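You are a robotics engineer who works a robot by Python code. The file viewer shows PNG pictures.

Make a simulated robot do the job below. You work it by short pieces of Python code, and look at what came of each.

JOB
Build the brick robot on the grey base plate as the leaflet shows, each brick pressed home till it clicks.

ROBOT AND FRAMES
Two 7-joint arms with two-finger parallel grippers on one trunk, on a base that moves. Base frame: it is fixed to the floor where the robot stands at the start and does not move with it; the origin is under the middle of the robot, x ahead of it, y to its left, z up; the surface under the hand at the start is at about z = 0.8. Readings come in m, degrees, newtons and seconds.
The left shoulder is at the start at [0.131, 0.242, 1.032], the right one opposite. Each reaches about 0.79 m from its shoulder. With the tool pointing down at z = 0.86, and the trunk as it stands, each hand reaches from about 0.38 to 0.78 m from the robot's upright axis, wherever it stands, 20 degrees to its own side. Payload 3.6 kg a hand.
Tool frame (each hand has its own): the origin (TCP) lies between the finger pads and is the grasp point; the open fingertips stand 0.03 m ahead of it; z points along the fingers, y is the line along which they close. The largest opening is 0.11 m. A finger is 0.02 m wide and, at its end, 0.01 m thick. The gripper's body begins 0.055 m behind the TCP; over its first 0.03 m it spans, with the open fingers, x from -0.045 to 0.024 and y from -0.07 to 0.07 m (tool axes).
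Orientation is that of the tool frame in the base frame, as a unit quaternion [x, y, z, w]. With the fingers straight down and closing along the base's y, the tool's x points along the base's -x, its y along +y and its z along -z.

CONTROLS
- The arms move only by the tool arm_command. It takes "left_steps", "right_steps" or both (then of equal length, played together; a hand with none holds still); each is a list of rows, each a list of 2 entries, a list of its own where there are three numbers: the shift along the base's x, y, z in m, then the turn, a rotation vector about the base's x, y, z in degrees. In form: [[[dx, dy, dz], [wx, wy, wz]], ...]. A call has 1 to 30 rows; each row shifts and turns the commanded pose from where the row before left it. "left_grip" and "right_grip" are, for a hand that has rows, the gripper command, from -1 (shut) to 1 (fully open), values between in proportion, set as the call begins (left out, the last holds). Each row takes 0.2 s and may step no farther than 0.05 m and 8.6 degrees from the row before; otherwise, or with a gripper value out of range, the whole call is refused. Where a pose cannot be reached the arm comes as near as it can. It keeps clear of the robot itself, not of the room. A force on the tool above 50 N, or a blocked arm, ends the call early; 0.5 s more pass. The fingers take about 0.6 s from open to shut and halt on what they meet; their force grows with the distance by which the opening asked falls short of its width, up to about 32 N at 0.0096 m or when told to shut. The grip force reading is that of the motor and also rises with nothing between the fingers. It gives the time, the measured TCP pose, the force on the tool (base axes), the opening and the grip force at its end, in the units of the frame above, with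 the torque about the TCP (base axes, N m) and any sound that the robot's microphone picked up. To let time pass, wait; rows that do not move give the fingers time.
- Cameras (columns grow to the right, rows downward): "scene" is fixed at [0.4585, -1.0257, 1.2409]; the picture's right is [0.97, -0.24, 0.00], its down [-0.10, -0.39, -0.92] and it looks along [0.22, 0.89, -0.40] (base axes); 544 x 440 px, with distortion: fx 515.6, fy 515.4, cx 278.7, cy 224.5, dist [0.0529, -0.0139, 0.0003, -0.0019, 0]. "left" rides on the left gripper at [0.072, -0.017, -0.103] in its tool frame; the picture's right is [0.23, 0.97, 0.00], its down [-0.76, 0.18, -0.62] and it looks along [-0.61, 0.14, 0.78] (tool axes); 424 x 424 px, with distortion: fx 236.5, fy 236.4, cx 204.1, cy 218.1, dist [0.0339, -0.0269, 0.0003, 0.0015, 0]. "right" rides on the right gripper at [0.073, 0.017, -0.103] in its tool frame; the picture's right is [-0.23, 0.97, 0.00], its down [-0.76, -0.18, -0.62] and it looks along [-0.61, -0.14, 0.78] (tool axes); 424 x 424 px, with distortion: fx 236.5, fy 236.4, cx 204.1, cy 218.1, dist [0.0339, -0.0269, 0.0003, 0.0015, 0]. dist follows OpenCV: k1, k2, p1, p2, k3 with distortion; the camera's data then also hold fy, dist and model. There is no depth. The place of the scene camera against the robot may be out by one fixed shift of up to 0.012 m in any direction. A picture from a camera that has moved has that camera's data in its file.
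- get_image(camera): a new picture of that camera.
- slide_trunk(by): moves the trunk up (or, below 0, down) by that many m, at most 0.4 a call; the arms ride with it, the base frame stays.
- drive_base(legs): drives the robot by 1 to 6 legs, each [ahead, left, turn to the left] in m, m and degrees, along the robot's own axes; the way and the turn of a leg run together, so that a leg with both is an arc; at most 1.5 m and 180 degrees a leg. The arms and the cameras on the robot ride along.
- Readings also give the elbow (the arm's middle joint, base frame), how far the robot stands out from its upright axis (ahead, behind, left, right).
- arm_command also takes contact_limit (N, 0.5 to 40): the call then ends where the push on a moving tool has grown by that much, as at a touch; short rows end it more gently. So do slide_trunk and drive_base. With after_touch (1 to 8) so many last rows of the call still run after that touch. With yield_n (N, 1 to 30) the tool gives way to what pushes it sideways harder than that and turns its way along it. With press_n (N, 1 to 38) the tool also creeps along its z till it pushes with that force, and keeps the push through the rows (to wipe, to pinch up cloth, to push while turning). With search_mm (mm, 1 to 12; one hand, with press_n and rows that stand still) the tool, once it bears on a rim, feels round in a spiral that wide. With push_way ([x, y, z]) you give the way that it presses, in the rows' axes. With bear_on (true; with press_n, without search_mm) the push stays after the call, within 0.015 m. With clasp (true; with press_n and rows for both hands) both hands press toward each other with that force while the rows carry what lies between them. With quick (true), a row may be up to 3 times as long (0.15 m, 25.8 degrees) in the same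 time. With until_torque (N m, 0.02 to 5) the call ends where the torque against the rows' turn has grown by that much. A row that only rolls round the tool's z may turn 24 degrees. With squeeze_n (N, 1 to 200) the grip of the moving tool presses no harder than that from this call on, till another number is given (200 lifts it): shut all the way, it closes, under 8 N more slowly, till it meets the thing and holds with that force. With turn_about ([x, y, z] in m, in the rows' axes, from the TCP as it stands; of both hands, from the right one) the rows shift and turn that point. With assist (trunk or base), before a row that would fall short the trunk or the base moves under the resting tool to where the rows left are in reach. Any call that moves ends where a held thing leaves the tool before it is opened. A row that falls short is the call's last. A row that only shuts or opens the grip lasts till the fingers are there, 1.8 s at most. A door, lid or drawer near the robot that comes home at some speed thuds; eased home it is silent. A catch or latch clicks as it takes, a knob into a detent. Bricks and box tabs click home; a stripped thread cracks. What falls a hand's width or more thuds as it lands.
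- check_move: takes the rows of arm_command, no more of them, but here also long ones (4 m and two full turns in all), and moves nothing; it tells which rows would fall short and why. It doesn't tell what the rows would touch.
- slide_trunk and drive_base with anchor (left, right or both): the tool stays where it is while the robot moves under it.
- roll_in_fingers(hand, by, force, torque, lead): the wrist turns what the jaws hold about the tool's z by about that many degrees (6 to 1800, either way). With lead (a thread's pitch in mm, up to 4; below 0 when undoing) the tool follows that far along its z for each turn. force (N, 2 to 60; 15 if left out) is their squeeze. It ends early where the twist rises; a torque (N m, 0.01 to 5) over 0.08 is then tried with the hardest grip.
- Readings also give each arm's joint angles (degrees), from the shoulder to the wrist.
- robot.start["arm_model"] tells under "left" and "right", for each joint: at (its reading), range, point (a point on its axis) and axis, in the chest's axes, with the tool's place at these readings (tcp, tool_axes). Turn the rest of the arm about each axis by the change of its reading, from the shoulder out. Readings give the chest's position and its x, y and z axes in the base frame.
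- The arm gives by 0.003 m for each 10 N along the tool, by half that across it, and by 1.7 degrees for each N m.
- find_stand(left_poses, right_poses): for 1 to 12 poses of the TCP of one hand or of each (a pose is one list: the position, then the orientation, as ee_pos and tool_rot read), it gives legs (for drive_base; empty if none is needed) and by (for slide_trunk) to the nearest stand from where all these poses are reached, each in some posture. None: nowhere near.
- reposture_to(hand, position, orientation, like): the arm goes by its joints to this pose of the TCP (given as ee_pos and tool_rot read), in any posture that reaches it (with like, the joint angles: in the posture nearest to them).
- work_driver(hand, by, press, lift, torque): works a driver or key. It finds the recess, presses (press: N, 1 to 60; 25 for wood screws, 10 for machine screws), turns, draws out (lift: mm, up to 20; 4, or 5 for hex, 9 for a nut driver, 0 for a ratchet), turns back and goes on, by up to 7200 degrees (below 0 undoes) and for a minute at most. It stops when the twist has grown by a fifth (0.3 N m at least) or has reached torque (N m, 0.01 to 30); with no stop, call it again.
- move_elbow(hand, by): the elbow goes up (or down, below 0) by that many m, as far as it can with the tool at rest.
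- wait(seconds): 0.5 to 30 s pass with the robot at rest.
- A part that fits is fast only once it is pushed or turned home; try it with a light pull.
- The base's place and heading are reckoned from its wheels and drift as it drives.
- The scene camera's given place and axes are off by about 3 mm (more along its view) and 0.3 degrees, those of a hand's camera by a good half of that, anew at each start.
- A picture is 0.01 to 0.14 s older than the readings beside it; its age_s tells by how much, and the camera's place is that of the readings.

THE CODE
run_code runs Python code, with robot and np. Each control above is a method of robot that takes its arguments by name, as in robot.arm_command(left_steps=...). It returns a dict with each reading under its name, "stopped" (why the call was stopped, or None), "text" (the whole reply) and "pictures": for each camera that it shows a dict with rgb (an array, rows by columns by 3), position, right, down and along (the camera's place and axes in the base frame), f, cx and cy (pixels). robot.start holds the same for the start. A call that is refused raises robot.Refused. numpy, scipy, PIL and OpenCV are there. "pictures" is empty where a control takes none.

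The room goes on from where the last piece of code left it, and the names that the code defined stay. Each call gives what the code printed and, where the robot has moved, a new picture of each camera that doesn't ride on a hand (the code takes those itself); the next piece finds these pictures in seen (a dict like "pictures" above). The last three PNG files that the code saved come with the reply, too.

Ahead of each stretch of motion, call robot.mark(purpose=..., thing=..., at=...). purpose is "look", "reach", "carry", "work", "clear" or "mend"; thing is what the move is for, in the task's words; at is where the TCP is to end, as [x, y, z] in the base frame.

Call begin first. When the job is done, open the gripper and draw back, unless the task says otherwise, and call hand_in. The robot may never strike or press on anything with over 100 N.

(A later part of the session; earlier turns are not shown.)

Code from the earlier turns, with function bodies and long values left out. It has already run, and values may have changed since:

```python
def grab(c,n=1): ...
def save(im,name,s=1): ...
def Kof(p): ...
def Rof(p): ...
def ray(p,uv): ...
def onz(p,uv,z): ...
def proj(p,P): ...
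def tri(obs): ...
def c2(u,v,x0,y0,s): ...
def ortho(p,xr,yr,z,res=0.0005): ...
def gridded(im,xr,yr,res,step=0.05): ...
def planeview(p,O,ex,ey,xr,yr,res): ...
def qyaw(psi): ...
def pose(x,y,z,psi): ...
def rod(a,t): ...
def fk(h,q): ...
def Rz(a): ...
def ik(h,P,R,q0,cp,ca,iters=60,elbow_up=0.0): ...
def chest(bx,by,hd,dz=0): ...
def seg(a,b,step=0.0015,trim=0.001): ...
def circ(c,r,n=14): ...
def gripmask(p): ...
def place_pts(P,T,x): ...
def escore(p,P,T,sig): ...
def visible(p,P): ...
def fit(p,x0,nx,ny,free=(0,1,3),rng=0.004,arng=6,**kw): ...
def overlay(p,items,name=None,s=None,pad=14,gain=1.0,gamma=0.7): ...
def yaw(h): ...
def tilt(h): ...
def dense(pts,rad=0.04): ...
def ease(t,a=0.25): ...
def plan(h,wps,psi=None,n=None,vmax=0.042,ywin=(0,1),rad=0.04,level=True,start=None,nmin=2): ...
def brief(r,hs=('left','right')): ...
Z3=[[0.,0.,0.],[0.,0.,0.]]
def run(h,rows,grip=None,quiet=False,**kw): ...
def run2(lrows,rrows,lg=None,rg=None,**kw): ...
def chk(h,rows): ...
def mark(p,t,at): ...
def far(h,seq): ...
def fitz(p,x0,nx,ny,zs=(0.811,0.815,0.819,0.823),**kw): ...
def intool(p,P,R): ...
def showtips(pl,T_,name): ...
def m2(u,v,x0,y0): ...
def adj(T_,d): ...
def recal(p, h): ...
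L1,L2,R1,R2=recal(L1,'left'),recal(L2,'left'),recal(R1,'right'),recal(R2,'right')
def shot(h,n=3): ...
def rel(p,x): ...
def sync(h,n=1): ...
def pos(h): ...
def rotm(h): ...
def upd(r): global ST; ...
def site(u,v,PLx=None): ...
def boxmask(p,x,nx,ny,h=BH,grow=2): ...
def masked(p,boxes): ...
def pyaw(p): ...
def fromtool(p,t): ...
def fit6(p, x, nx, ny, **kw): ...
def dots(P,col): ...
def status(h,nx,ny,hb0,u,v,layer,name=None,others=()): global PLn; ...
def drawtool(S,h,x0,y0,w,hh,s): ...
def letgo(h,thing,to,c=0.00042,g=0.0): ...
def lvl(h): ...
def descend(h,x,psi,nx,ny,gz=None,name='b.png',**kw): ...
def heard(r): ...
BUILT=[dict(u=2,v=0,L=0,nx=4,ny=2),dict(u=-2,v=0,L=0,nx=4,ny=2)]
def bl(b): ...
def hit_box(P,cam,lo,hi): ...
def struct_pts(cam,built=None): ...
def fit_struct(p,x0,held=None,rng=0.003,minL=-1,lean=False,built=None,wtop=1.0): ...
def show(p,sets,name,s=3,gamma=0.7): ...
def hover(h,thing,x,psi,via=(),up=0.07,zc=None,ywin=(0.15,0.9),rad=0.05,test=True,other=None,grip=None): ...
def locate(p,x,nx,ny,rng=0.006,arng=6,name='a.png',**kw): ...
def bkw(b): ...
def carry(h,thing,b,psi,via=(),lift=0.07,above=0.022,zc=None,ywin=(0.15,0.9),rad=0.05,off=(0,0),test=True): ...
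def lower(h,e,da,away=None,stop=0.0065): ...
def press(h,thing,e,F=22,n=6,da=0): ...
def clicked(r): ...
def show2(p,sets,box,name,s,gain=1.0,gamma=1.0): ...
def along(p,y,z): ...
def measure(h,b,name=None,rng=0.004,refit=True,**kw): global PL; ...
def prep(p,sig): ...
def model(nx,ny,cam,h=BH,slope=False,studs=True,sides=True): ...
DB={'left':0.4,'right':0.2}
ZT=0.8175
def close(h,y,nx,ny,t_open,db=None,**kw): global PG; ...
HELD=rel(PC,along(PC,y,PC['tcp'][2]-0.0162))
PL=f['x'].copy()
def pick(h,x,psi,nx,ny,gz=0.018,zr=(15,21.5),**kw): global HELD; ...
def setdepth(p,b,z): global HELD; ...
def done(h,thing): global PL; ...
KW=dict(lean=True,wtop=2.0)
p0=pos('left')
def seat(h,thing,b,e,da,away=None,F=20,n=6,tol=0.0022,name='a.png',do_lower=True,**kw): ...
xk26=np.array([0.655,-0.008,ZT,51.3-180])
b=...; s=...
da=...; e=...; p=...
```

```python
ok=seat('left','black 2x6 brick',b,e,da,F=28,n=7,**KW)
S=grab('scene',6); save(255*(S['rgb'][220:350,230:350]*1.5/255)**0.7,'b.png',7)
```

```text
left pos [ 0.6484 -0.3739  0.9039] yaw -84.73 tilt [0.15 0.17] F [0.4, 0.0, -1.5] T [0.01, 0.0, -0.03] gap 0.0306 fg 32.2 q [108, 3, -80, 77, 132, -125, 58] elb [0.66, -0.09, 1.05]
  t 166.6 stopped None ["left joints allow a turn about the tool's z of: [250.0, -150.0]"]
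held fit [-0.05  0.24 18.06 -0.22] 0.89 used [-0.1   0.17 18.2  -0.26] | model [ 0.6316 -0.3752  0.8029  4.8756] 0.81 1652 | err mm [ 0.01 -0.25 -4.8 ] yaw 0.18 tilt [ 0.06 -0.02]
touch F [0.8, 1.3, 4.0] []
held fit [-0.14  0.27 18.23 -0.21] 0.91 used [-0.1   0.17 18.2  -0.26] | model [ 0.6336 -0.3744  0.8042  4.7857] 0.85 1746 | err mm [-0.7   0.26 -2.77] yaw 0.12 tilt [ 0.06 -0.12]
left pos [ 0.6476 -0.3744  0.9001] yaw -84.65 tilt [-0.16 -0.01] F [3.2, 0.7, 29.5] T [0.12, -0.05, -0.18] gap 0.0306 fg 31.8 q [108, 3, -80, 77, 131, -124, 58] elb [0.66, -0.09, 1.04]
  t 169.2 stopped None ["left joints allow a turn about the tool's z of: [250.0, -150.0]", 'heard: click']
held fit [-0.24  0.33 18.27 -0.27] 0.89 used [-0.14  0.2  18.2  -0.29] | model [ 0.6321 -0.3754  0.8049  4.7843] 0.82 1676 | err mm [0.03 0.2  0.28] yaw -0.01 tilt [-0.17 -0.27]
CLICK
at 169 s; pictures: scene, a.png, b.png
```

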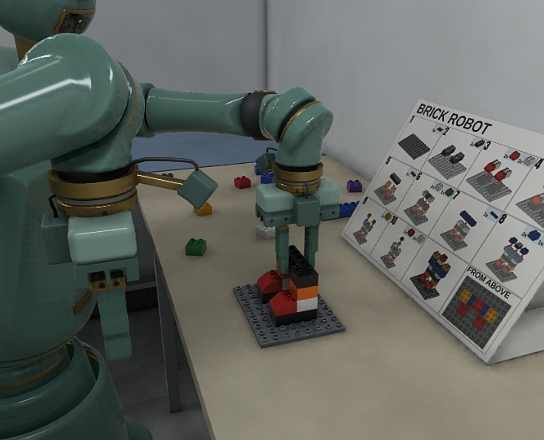

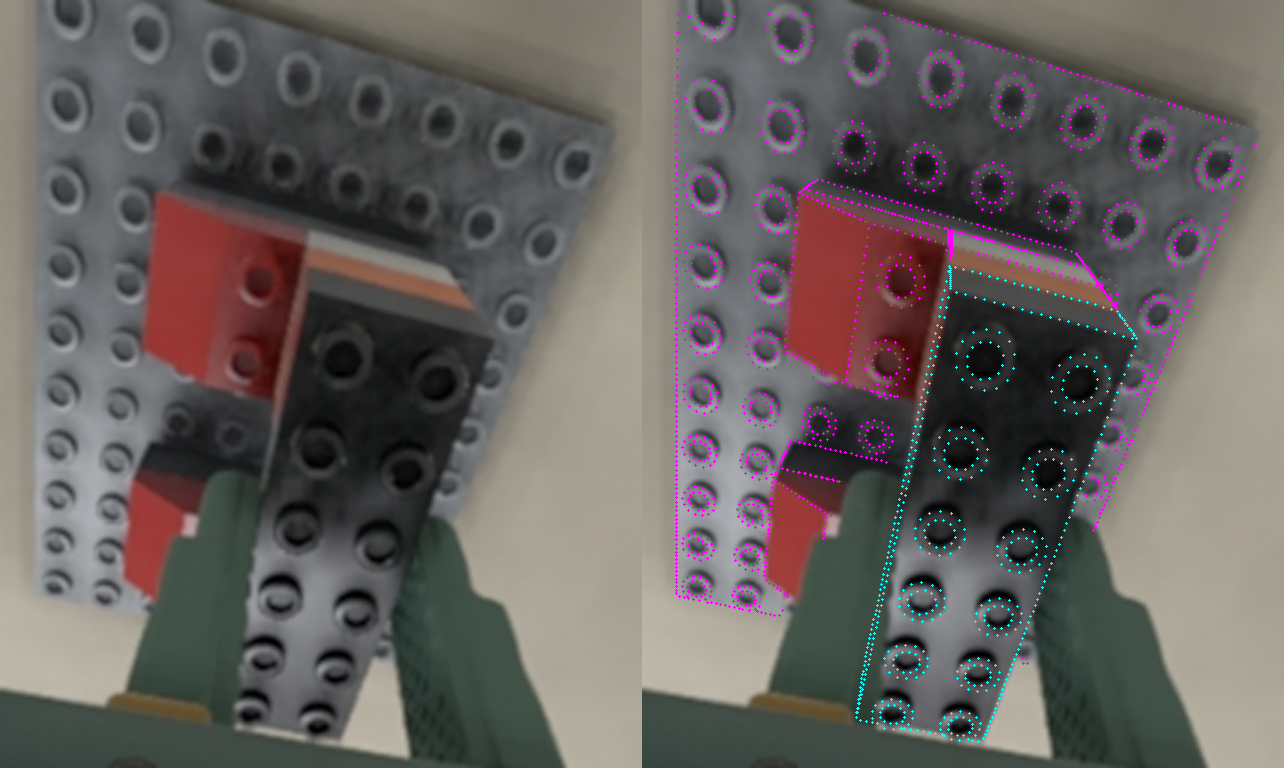

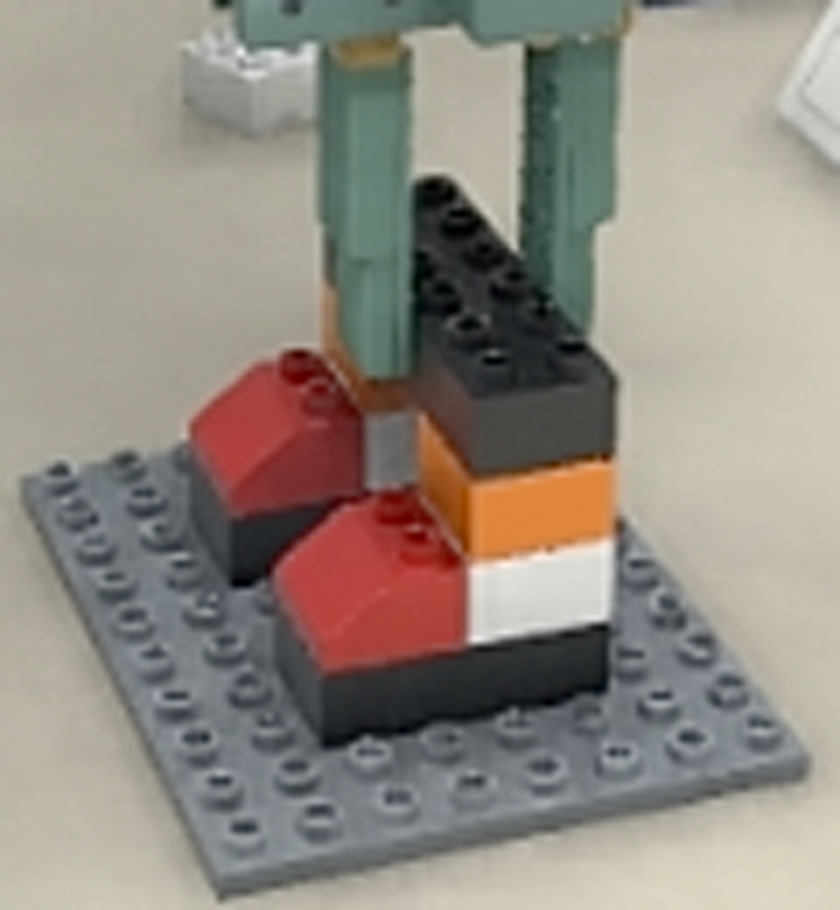

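```python
p=done('left','black 2x6 brick')
xw3=np.array([0.664,-0.1025,ZT,26.7-90])
p=hover('left','white 2x2 brick',xw3,xw3[3],via=[[0.657,-0.24,0.95]],zc=0.96)
if p is not None:
  x,s=locate(p,xw3,2,2,rng=0.005)
  b=dict(u=2,v=1,L=4,nx=2,ny=2)
  if s>0.65 and pick('left',x,x[3],2,2):
    if carry('left','white 2x2 brick',b,PL[3]-90,via=[[0.66,-0.21,0.955]],lift=0.08):
        e,da,p=measure('left',b,'c.png',rng=0.005,**KW)
```

```text
eased [-0.3, -0.1, -0.2] []
opened [0.7, -0.5, 0.4] 0.0554 []
model [ 0.6333 -0.3743  0.8056  5.0596] 0.8
left pos [ 0.664  -0.1027  0.9071] yaw -62.77 tilt [0.16 0.04] F [-0.1, 0.1, -1.0] T [-0.01, 0.03, 0.01] gap 0.0554 fg 0.0 q [112, 54, -83, 126, 140, -120, 75] elb [0.67, 0.18, 1.06]
  t 173.7 stopped None ["left joints allow a turn about the tool's z of: [280.0, -130.0]"]
seen [  0.6629  -0.1033   0.8175 -62.9286] 0.93 free z [  0.6629  -0.1033   0.8177 -62.9254] 0.93 in tool [ 0.77 -1.13 89.32  0.02]
left pos [ 0.6622 -0.1036  0.8365] yaw -62.83 tilt [-0.23  0.28] F [0.2, 0.2, -0.3] T [0.01, 0.02, 0.04] gap 0.0554 fg 0.1 q [99, 55, -82, 127, 125, -114, 72] elb [0.67, 0.18, 1.01]
  t 175.2 stopped None ["left joints allow a turn about the tool's z of: [270.0, -110.0]"]
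at grasp [  0.6622  -0.1024   0.8191 -62.3869] [ 0.54  0.43 17.71  0.57] 0.92
held fit [-0.12 -0.15 17.52 -0.14] 0.87 -> used [ 0.11 -0.22 17.12 -0.14] table-based depth 19.3 gap 0.0305 F [0.4, 0.0, -0.1]
left pos [ 0.6516 -0.4073  0.9395] yaw -84.65 tilt [-0.08  0.08] F [0.8, 0.1, -0.1] T [0.02, 0.0, -0.04] gap 0.0305 fg 32.1 q [114, -4, -79, 64, 136, -127, 54] elb [0.64, -0.12, 1.07]
  t 179.2 stopped None ["left joints allow a turn about the tool's z of: [250.0, -140.0]"]
held fit [-0.29 -0.04 17.68  0.14] 0.82 used [ 0.07 -0.17 17.12 -0.  ] | model [ 0.6337 -0.3747  0.8053  5.2801] 0.75 2000 | err mm [  0.14   0.23 -22.96] yaw 0.20 tilt [-0.17 -0.08]
at 179 s; pictures: scene, a.png, b.png, c.png
```

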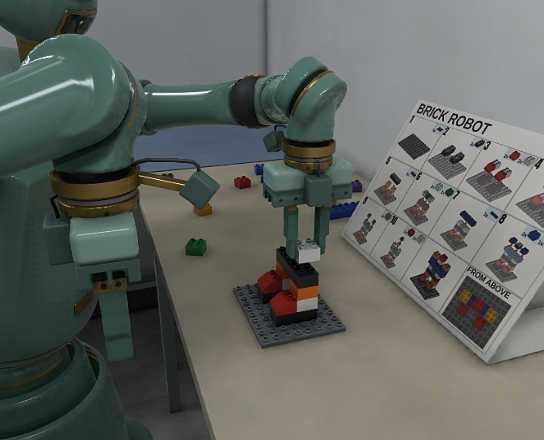

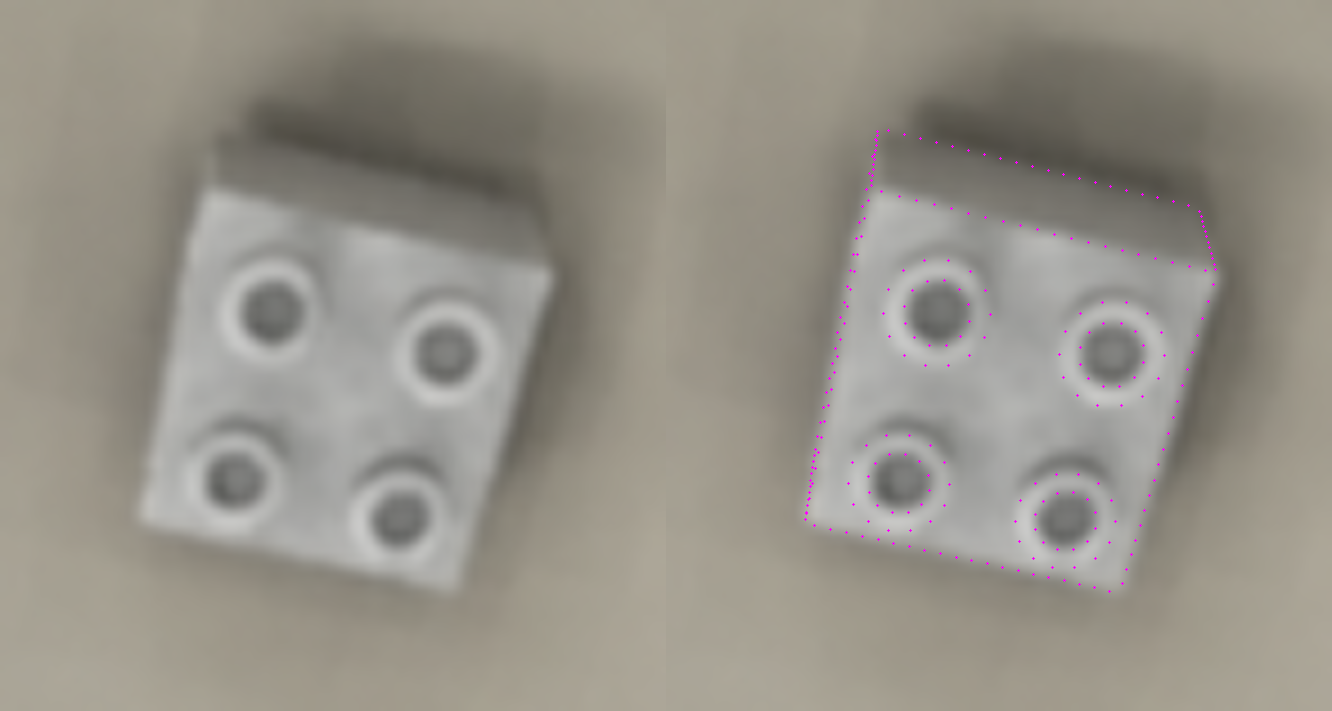

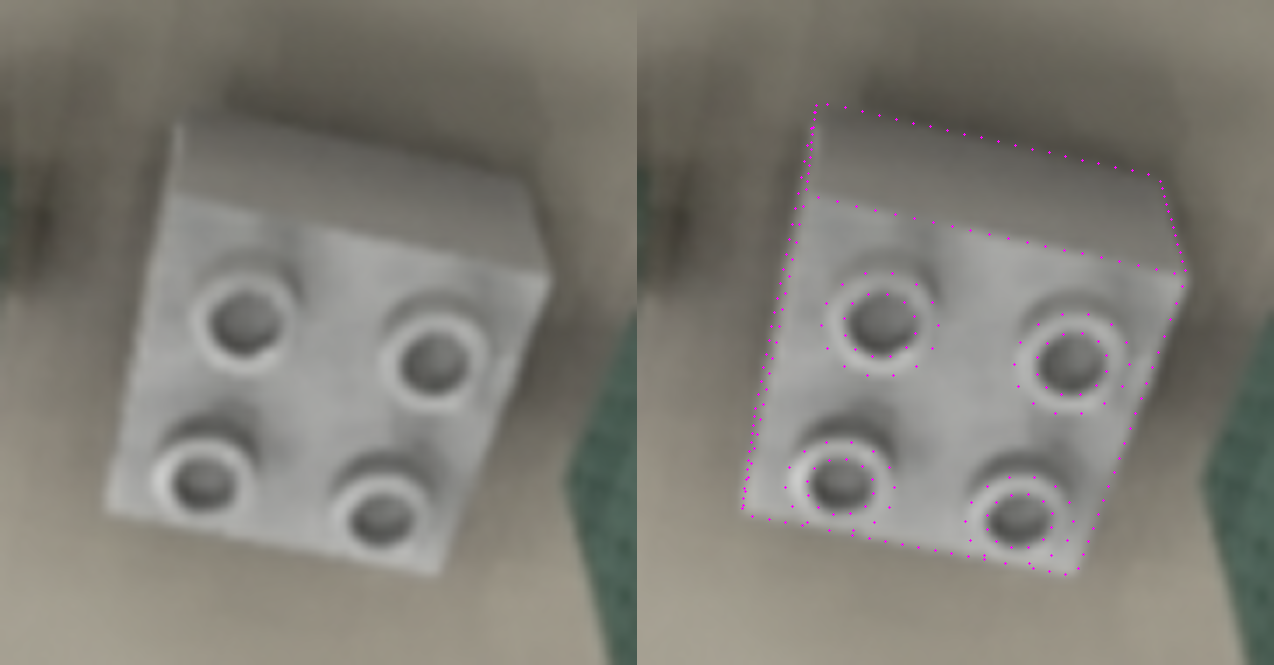

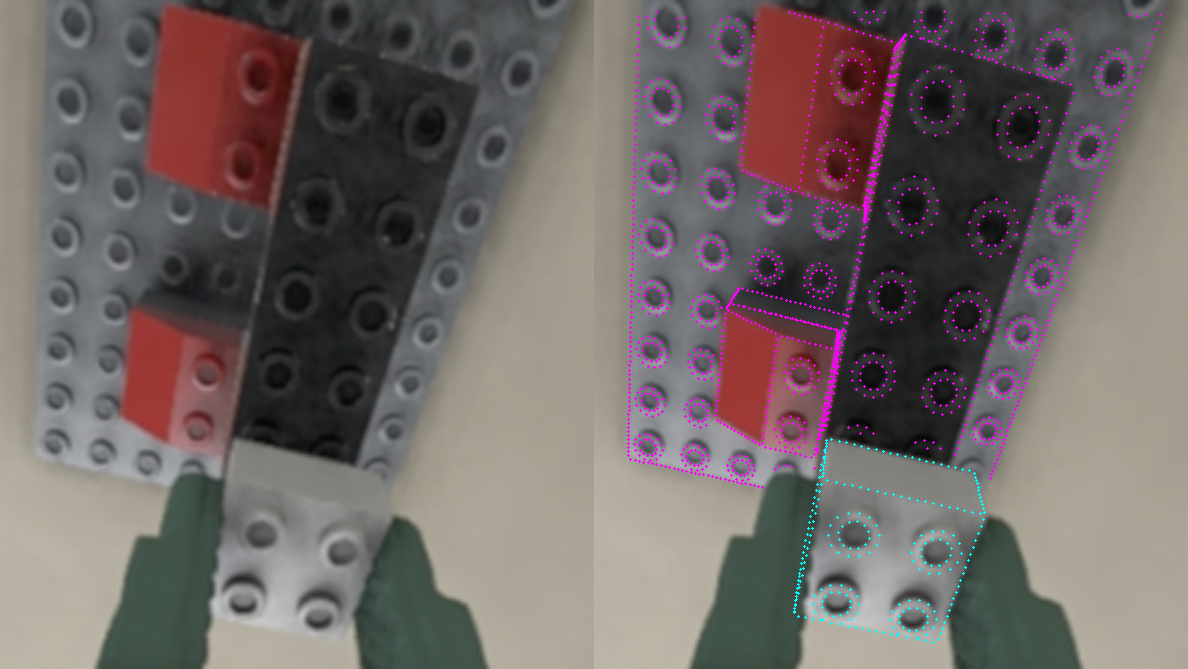

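```python
setdepth(p,b,17.9); e,da,p=measure('left',b,rng=0,**KW)
ok=seat('left','white 2x2 brick',b,e,da,**KW)
```

```text
HELD [-0.41 -0.01 17.9   0.  ]
held fit [-0.3  -0.04 17.7   0.12] 0.82 used [-0.41 -0.01 17.9   0.06] | model [ 0.6337 -0.3747  0.8052  5.2696] 0.76 1995 | err mm [ -0.08   0.7  -22.2 ] yaw 0.13 tilt [-0.17 -0.08]
left pos [ 0.6523 -0.4049  0.9235] yaw -84.65 tilt [-0.08  0.08] F [0.1, -0.2, -0.2] T [0.02, -0.01, 0.02] gap 0.0305 fg 32.4 q [112, -4, -80, 65, 134, -125, 54] elb [0.64, -0.12, 1.06]
  t 180.4 stopped None ["left joints allow a turn about the tool's z of: [250.0, -150.0]"]
held fit [ 0.01 -0.12 17.19 -0.04] 0.84 used [-0.41 -0.   17.9  -0.02] | model [ 0.6328 -0.3749  0.8039  5.1014] 0.75 1921 | err mm [-0.68 -0.31 -6.01] yaw -0.06 tilt [-0.04 -0.04]
touch F [1.5, -0.1, 4.5] []
held fit [-0.   -0.1  17.25 -0.  ] 0.83 used [-0.39  0.   17.9  -0.  ] | model [ 0.6329 -0.3765  0.8048  5.3523] 0.76 1911 | err mm [-0.4  -0.1  -4.86] yaw 0.13 tilt [-0.16 -0.03]
slide F [1.9, 1.1, 3.3] []
held fit [-0.13 -0.08 17.43 -0.02] 0.83 used [-0.41 -0.   17.9  -0.01] | model [ 0.6329 -0.3766  0.8048  5.324 ] 0.77 1921 | err mm [-0.39 -0.07 -4.78] yaw 0.12 tilt [-0.15 -0.05]
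left pos [ 0.6522 -0.405   0.9227] yaw -84.65 tilt [-0.08  0.08] F [3.8, -0.5, 20.2] T [0.11, 0.11, -0.03] gap 0.0305 fg 32.2 q [112, -4, -80, 65, 133, -125, 53] elb [0.64, -0.12, 1.06]
  t 183.7 stopped None ["left joints allow a turn about the tool's z of: [250.0, -150.0]"]
held fit [-0.15 -0.03 17.45 -0.17] 0.83 used [-0.42  0.02 17.9  -0.09] | model [ 0.6332 -0.3767  0.8044  5.1667] 0.78 1919 | err mm [-0.21 -0.15 -4.83] yaw 0.02 tilt [-0.25  0.03]
at 184 s; pictures: scene, a.png
```

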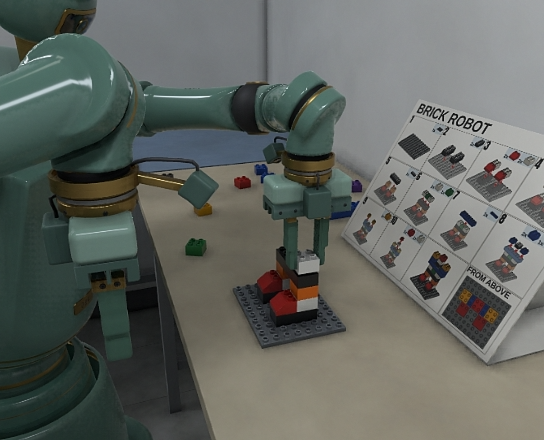

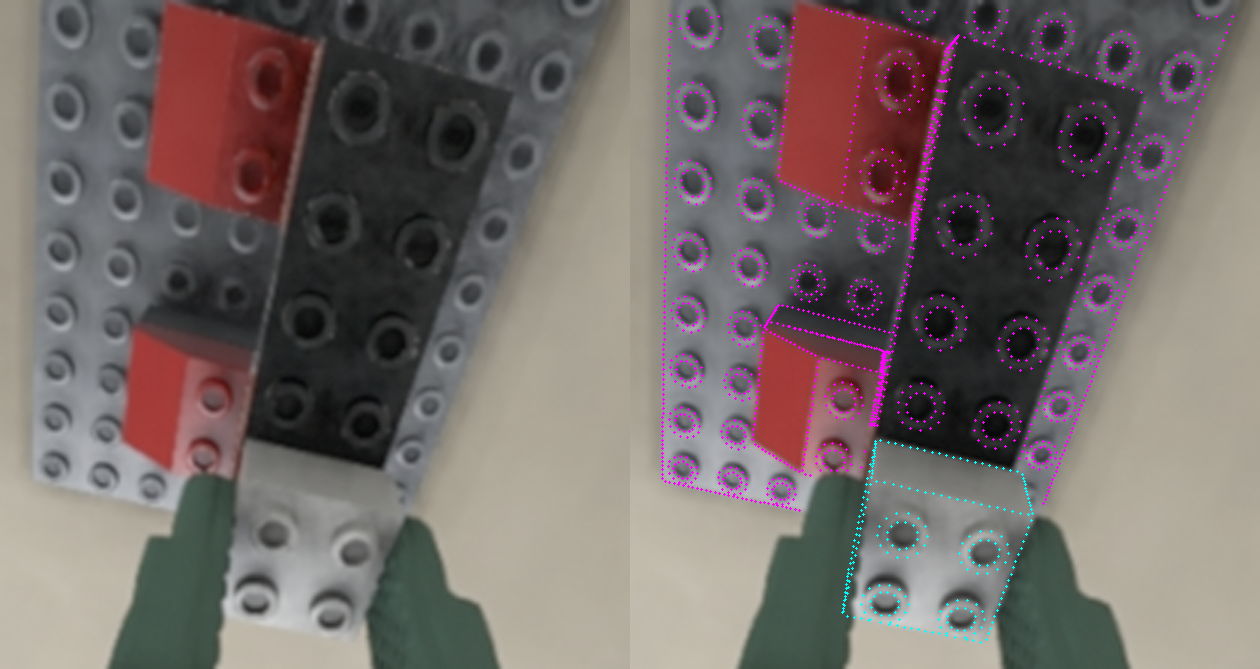

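```python
p=sync('left',8); hb=fromtool(p,HELD)
for kw in (dict(minL=3),dict(minL=3,lean=True),dict(lean=True),dict(lean=False),dict(lean=True,wtop=6)):
    f=fit_struct(p,PL,held=(hb,2,2),rng=0,**kw); print(kw,f['x'],f['lean'].round(2),round(f['s'],2),'err',((f['R']@bl(b)+f['t']-hb[:3])*1000).round(2))
f=fit_struct(p,PL,held=(hb,2,2),rng=0,minL=3)
c=np.r_[f['R']@bl(b)+f['t']+[0,0,0.0044],f['x'][3]]; P,T,k=model(2,2,Rz(c[3]).T@(p['position']-c[:3]))
show2(p,[f['P'],place_pts(P,T,c)[0]],(175,85,265,222),'a.png',8,gain=1.3,gamma=0.7)
S=grab('scene',10); fs=fit_struct(S,[0.632,-0.372,0.8045,5.2],rng=0.004); print(fs['x'],fs['s'])
c=np.r_[fs['R']@bl(b)+fs['t']+[0,0,0.0044],fs['x'][3]]; P,T,k=model(2,2,Rz(c[3]).T@(S['position']-c[:3]))
show2(S,[fs['P'],place_pts(P,T,c)[0]],(282,240,326,300),'b.png',16,gain=1.4)
```

```text
{'minL': 3} [ 0.6332 -0.3767  0.8032  5.2868] [] 0.87 err [-0.06 -0.35 -6.09]
{'minL': 3, 'lean': True} [ 0.6358 -0.3783  0.804   5.1808] [-1.27 -2.11] 0.93 err [-1.13  0.16 -4.08]
{'lean': True} [ 0.6332 -0.3767  0.8046  5.1467] [-0.13 -0.  ] 0.77 err [-0.21 -0.14 -4.65]
{'lean': False} [ 0.6332 -0.3766  0.8047  5.1821] [] 0.77 err [-0.19 -0.28 -4.63]
{'lean': True, 'wtop': 6} [ 0.635  -0.3769  0.8041  5.0908] [-0.23 -1.56] 0.85 err [-0.98 -0.21 -4.6 ]
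[ 0.6315 -0.3719  0.8055  4.9275] 0.7350120592878361
at 184 s; pictures: a.png, b.png
```

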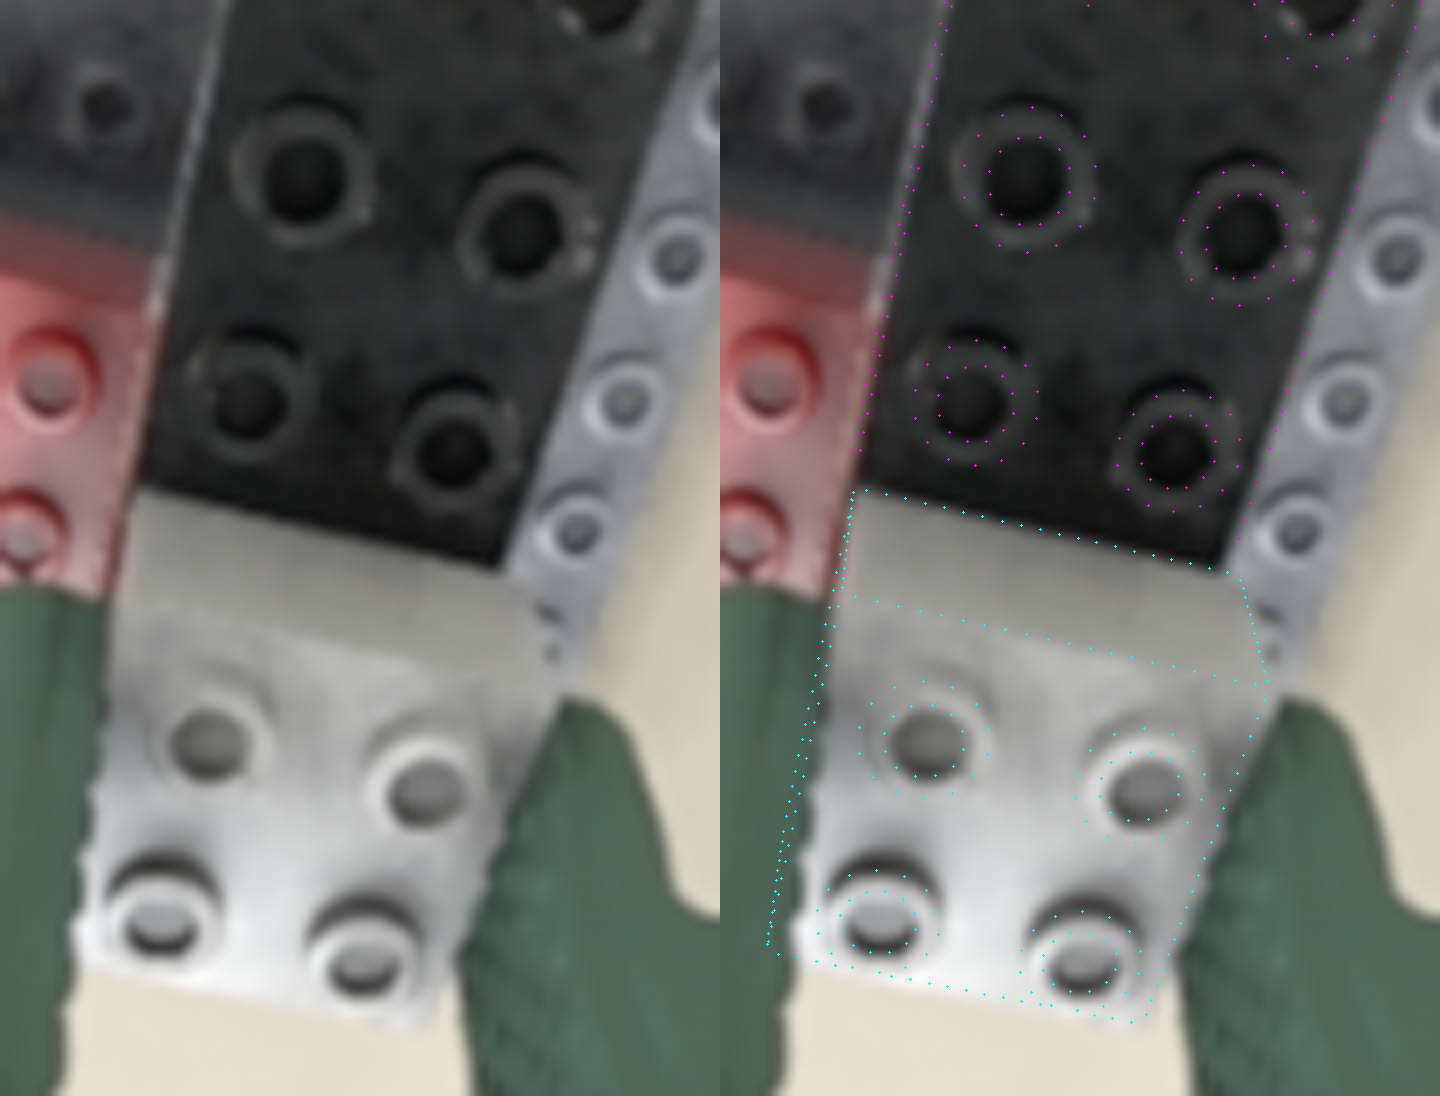

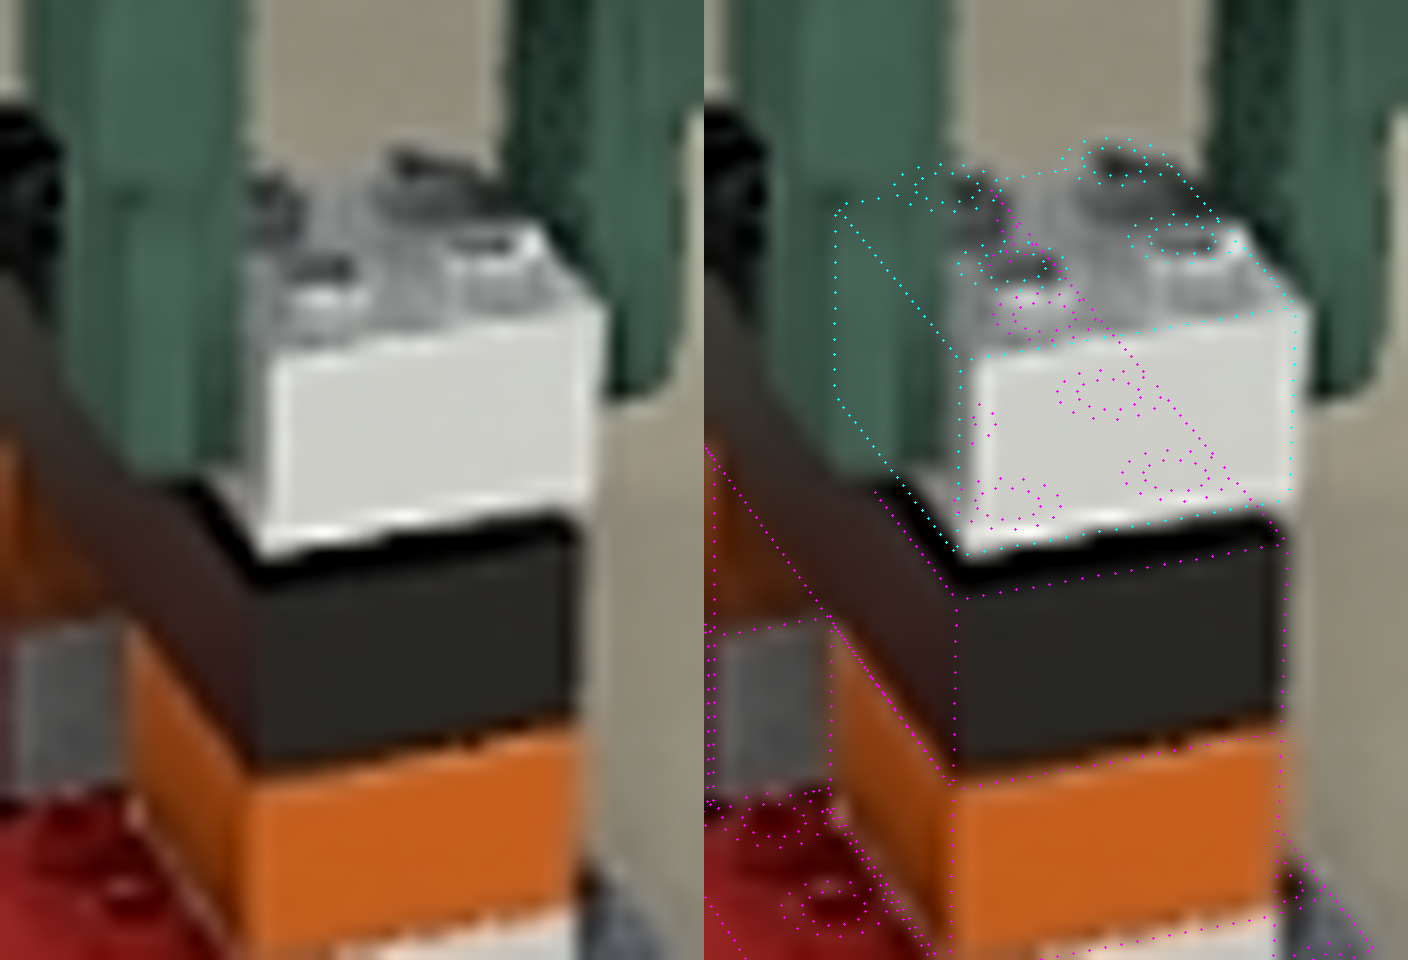

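```python
HELD[1]=0.15; HELD[2]=18.2; HELD[0]=-0.58
mark('mend','white 2x2 brick',pos('left')+[-0.0007,0,0.0005])
r=run('left',[[[0,0,0.0047],[0,0,0]]]*2)
def m2(h,b,minL):
    p=sync(h,4); hb=fromtool(p,HELD); out=[]
    for kw in (dict(minL=minL),dict(lean=False),dict(lean=True,wtop=2)):
        f=fit_struct(p,PL,held=(hb,b['nx'],b['ny']),rng=0.001,**kw); e=f['R']@bl(b)+f['t']-hb[:3]; out.append(e); print(kw,f['x'],f['lean'].round(2),round(f['s'],2),'err',(e*1000).round(2))
    return p,out
p,out=m2('left',b,3)
def scene_off(b,zup,name='b.png',box=(282,225,326,300)):
    S=grab('scene',8); fs=fit_struct(S,SPL,rng=0.003)
    c=np.r_[fs['R']@bl(b)+fs['t']+[0,0,zup],fs['x'][3]]
    y,s=fit(S,c,b['nx'],b['ny'],free=(0,2),rng=0); print('scene: model',fs['x'],'held minus place',((y-c)[:3]*1000).round(2),round(s,2))
    P,T,k=model(b['nx'],b['ny'],Rz(c[3]).T@(S['position']-c[:3]))
    if name: show2(S,[fs['P'],place_pts(P,T,c)[0]],box,name,14,gain=1.4)
    return fs['x']
SPL=fs['x'].copy(); SPL=scene_off(b,0.0048)
```

```text
left pos [ 0.6513 -0.4029  0.922 ] yaw -84.65 tilt [-0.08  0.08] F [0.3, 0.9, 0.8] T [-0.04, 0.01, -0.02] gap 0.0305 fg 31.9 q [112, -4, -80, 66, 134, -125, 54] elb [0.64, -0.12, 1.06]
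  t 184.7 stopped None ["left joints allow a turn about the tool's z of: [250.0, -150.0]"]
{'minL': 3} [ 0.6327 -0.3748  0.8027  4.7435] [] 0.85 err [ 0.83 -0.58 -6.73]
{'lean': False} [ 0.6323 -0.3744  0.8045  4.6519] [] 0.77 err [ 0.31 -0.28 -4.9 ]
{'lean': True, 'wtop': 2} [ 0.6323 -0.3745  0.8045  4.699 ] [-0.  -0.1] 0.79 err [ 0.25 -0.28 -4.89]
scene: model [ 0.6315 -0.3715  0.8051  4.6003] held minus place [-0.05  0.    0.59] 1.06
at 185 s; pictures: scene, b.png
```

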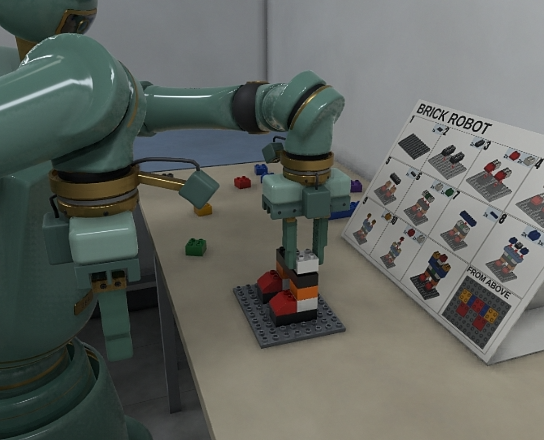

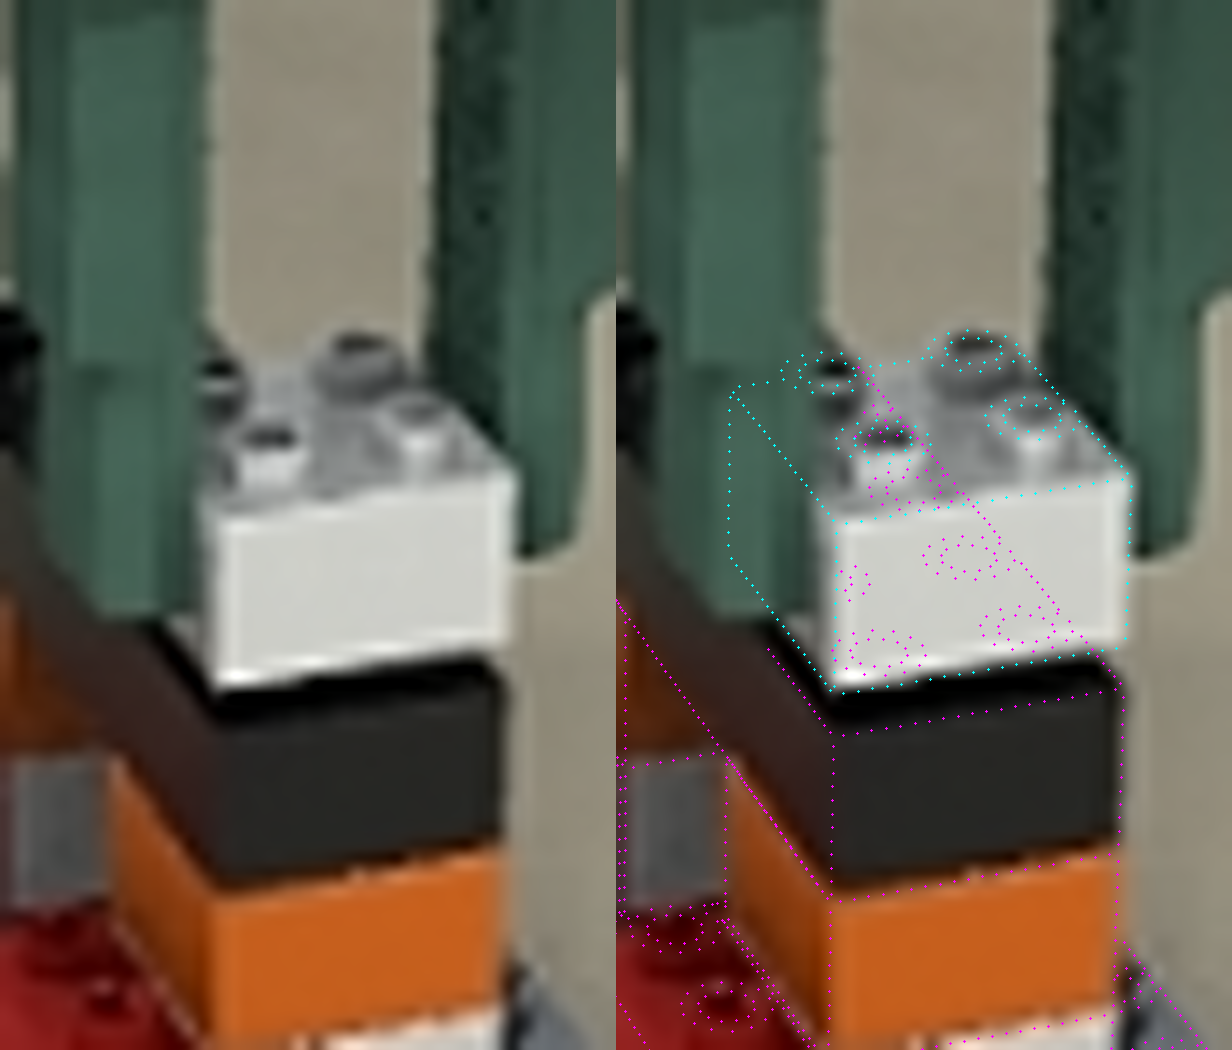

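```python
mark('work','white 2x2 brick',pos('left')+[0,0,-0.005])
r=run('left',[[[0.0001,-0.0002,0],[0,0,-0.4]],Z3,Z3],press_n=3.5)
e,da,p=measure('left',b,None,rng=0.001,**KW)
if e[2]>-0.0042:
    r=run('left',[Z3]*6,press_n=20); e,da,p=measure('left',b,'a.png',rng=0.001,**KW)
    if clicked(r): BUILT.append(b); print('CLICK')
SPL=scene_off(b,-e[2])
```

```text
left pos [ 0.6507 -0.4054  0.9211] yaw -85.06 tilt [-0.08  0.08] F [-0.1, 0.5, 3.6] T [0.03, 0.05, 0.01] gap 0.0305 fg 31.6 q [112, -4, -80, 66, 133, -125, 53] elb [0.64, -0.12, 1.06]
  t 185.5 stopped None ["left joints allow a turn about the tool's z of: [250.0, -150.0]"]
held fit [-0.22 -0.01 17.55 -0.3 ] 0.79 used [-0.59  0.12 18.2  -0.15] | model [ 0.6335 -0.3749  0.8048  4.7417] 0.79 1930 | err mm [ 0.15 -0.01 -3.63] yaw 0.22 tilt [-0.06 -0.01]
left pos [ 0.6512 -0.4056  0.9184] yaw -85.06 tilt [-0.16 -0.01] F [1.5, 0.8, 19.3] T [0.15, -0.08, 0.05] gap 0.0305 fg 31.8 q [111, -4, -80, 66, 133, -125, 53] elb [0.64, -0.12, 1.06]
  t 186.9 stopped None ["left joints allow a turn about the tool's z of: [250.0, -150.0]", 'heard: click']
held fit [-0.14 -0.04 17.45 -0.23] 0.79 used [-0.58  0.11 18.2  -0.12] | model [ 0.6336 -0.3756  0.8049  4.7175] 0.79 1891 | err mm [ 0.17 -0.09 -0.07] yaw 0.02 tilt [-0.21 -0.25]
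CLICK
scene: model [ 0.6314 -0.3729  0.8063  4.4219] held minus place [-0.15  0.    0.16] 0.94
at 187 s; pictures: scene, a.png, b.png
```

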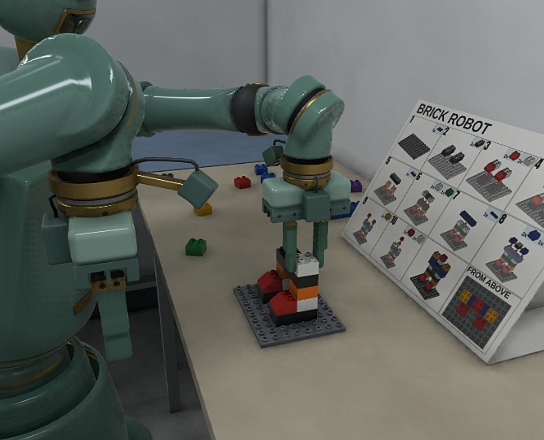

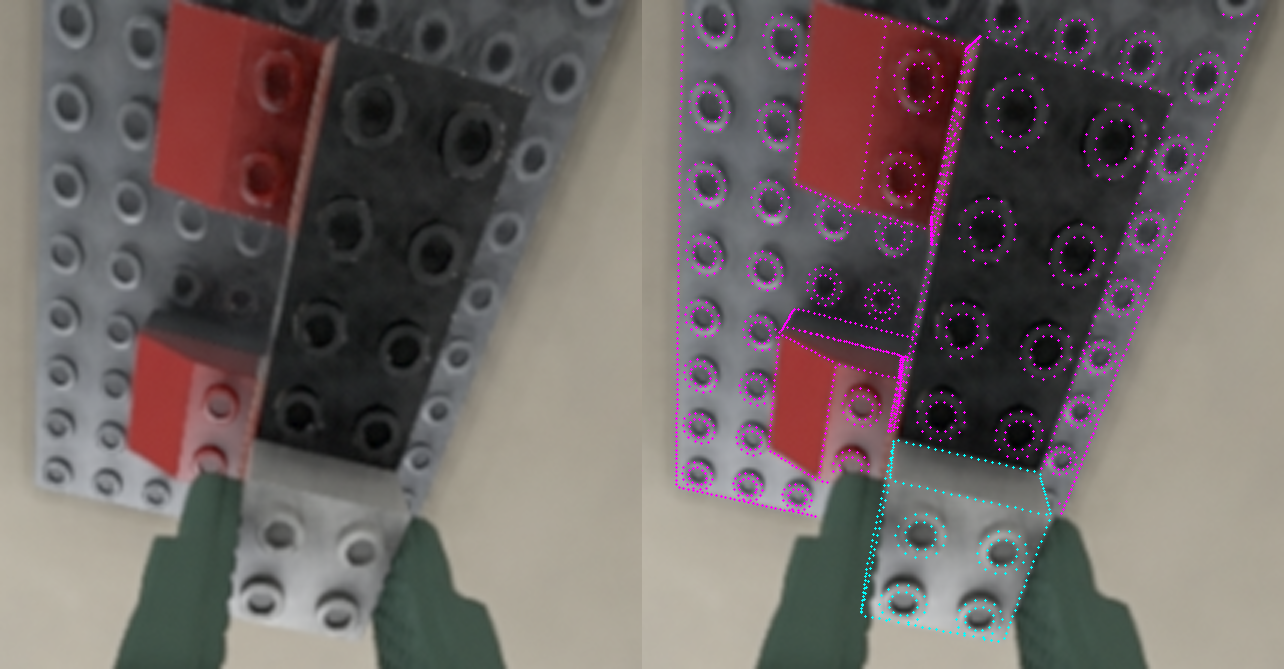

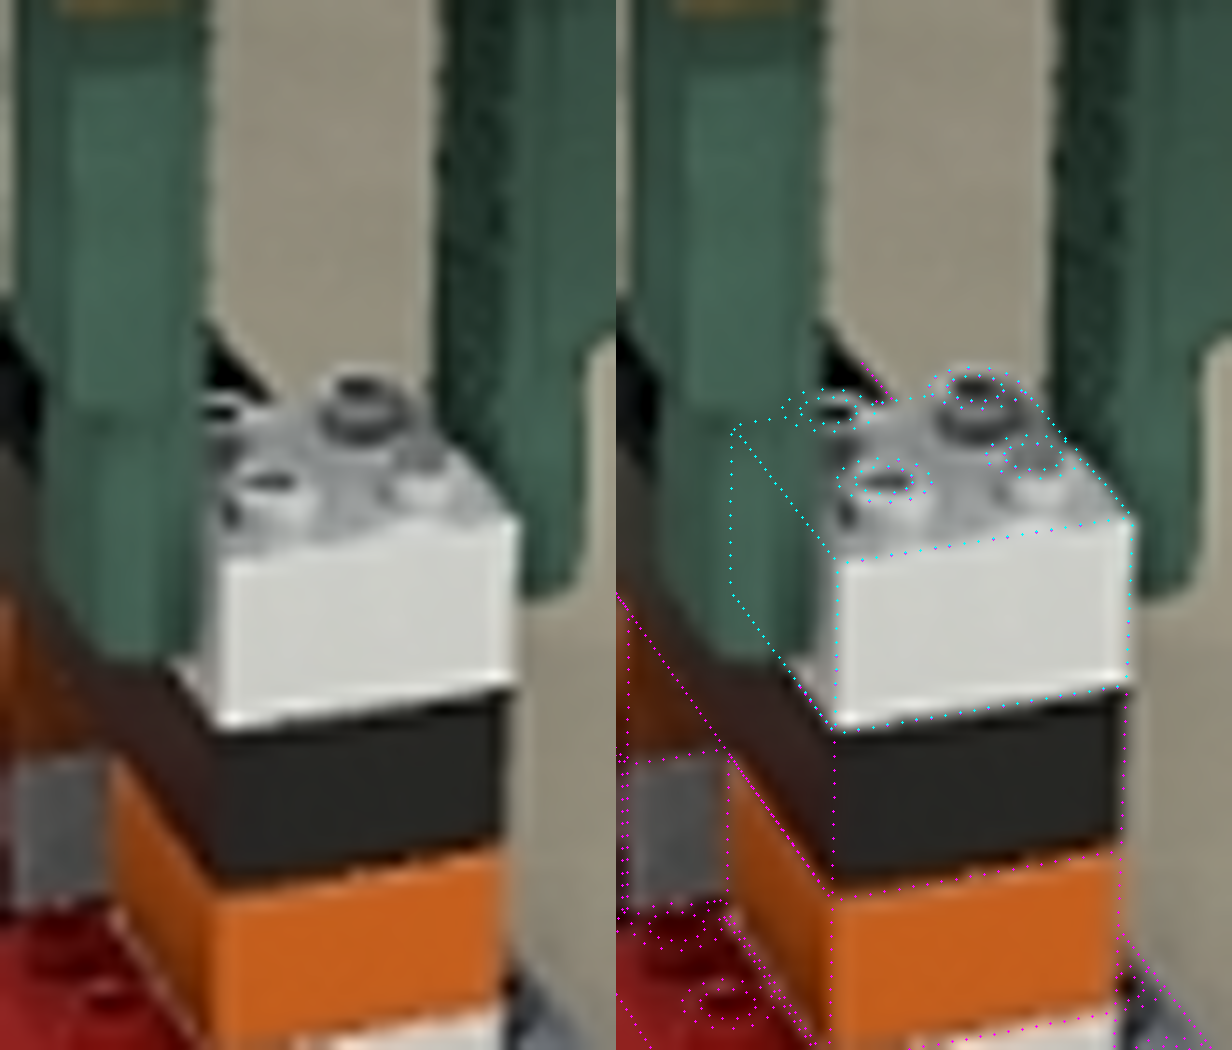

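```python
YH={'left':0.05,'right':0.0}
def seat(h,thing,b,e,da,away=None,F=20,n=7,name='a.png',do_lower=True,bias=(0,0),**kw):
    at=0.5 if max(b['nx'],b['ny'])<=2 else 0.25
    if do_lower:
        r=lower(h,e,da,away,stop=0.006)
        if abs(r[h+'_contact_force'][2])>3: print('touched early'); measure(h,b,name,rng=0.002,**kw); return False
    for i in range(4):
        e,da,p=measure(h,b,None,rng=0.002,**kw); e[:2]+=bias
        if np.linalg.norm(e[:2])>0.003 or abs(da)>2: print('too far off; not pressed'); return False
        if (np.linalg.norm(e[:2])<0.00033 and abs(da)<at) or i==3: break
        dz=min(0.0,e[2]+0.0056) if e[2]<-0.0052 else 0.0004
        run(h,[[[float(e[0]),float(e[1]),float(dz)],[0,0,float(da) if abs(da)>at*0.6 else 0.]]],quiet=True)
    mark('work',thing,pos(h)+e)
    r=run(h,[Z3]*n,press_n=F); ck=clicked(r)
    e,da,p=measure(h,b,name,rng=0.001,**kw)
    if ck: BUILT.append(b); print('CLICK')
    return ck
p=done('left','white 2x2 brick')
xg=np.array([0.516,-0.146,ZT,-20.8-90])
p=hover('left','green 2x2 brick',xg,xg[3],via=[[0.61,-0.27,0.975]],zc=0.98)
if p is not None:
  x,s=locate(p,xg,2,2,rng=0.005); save(p['rgb']*(1-0.6*p['mask'][...,None]),'c.png',2)
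```

```text
eased [0.4, -1.7, 3.8] []
opened [0.6, -0.9, 0.5] 0.0554 []
model [ 0.6324 -0.3756  0.8048  4.6017] 0.77
left pos [ 0.5168 -0.1453  0.9059] yaw -110.62 tilt [-0.13  0.19] F [0.5, -0.2, -0.3] T [-0.01, -0.02, -0.01] gap 0.0554 fg 0.1 q [110, 34, -76, 143, 144, -120, 65] elb [0.7, 0.08, 1.05]
  t 191.7 stopped None ["left joints allow a turn about the tool's z of: [260.0, -160.0]"]
seen [   0.5177   -0.1453    0.8175 -110.383 ] 0.58 free z [   0.5177   -0.1462    0.8139 -110.4272] 0.59 in tool [ 0.6  -0.18 92.46  0.32]
at 192 s; pictures: scene, a.png, c.png
```

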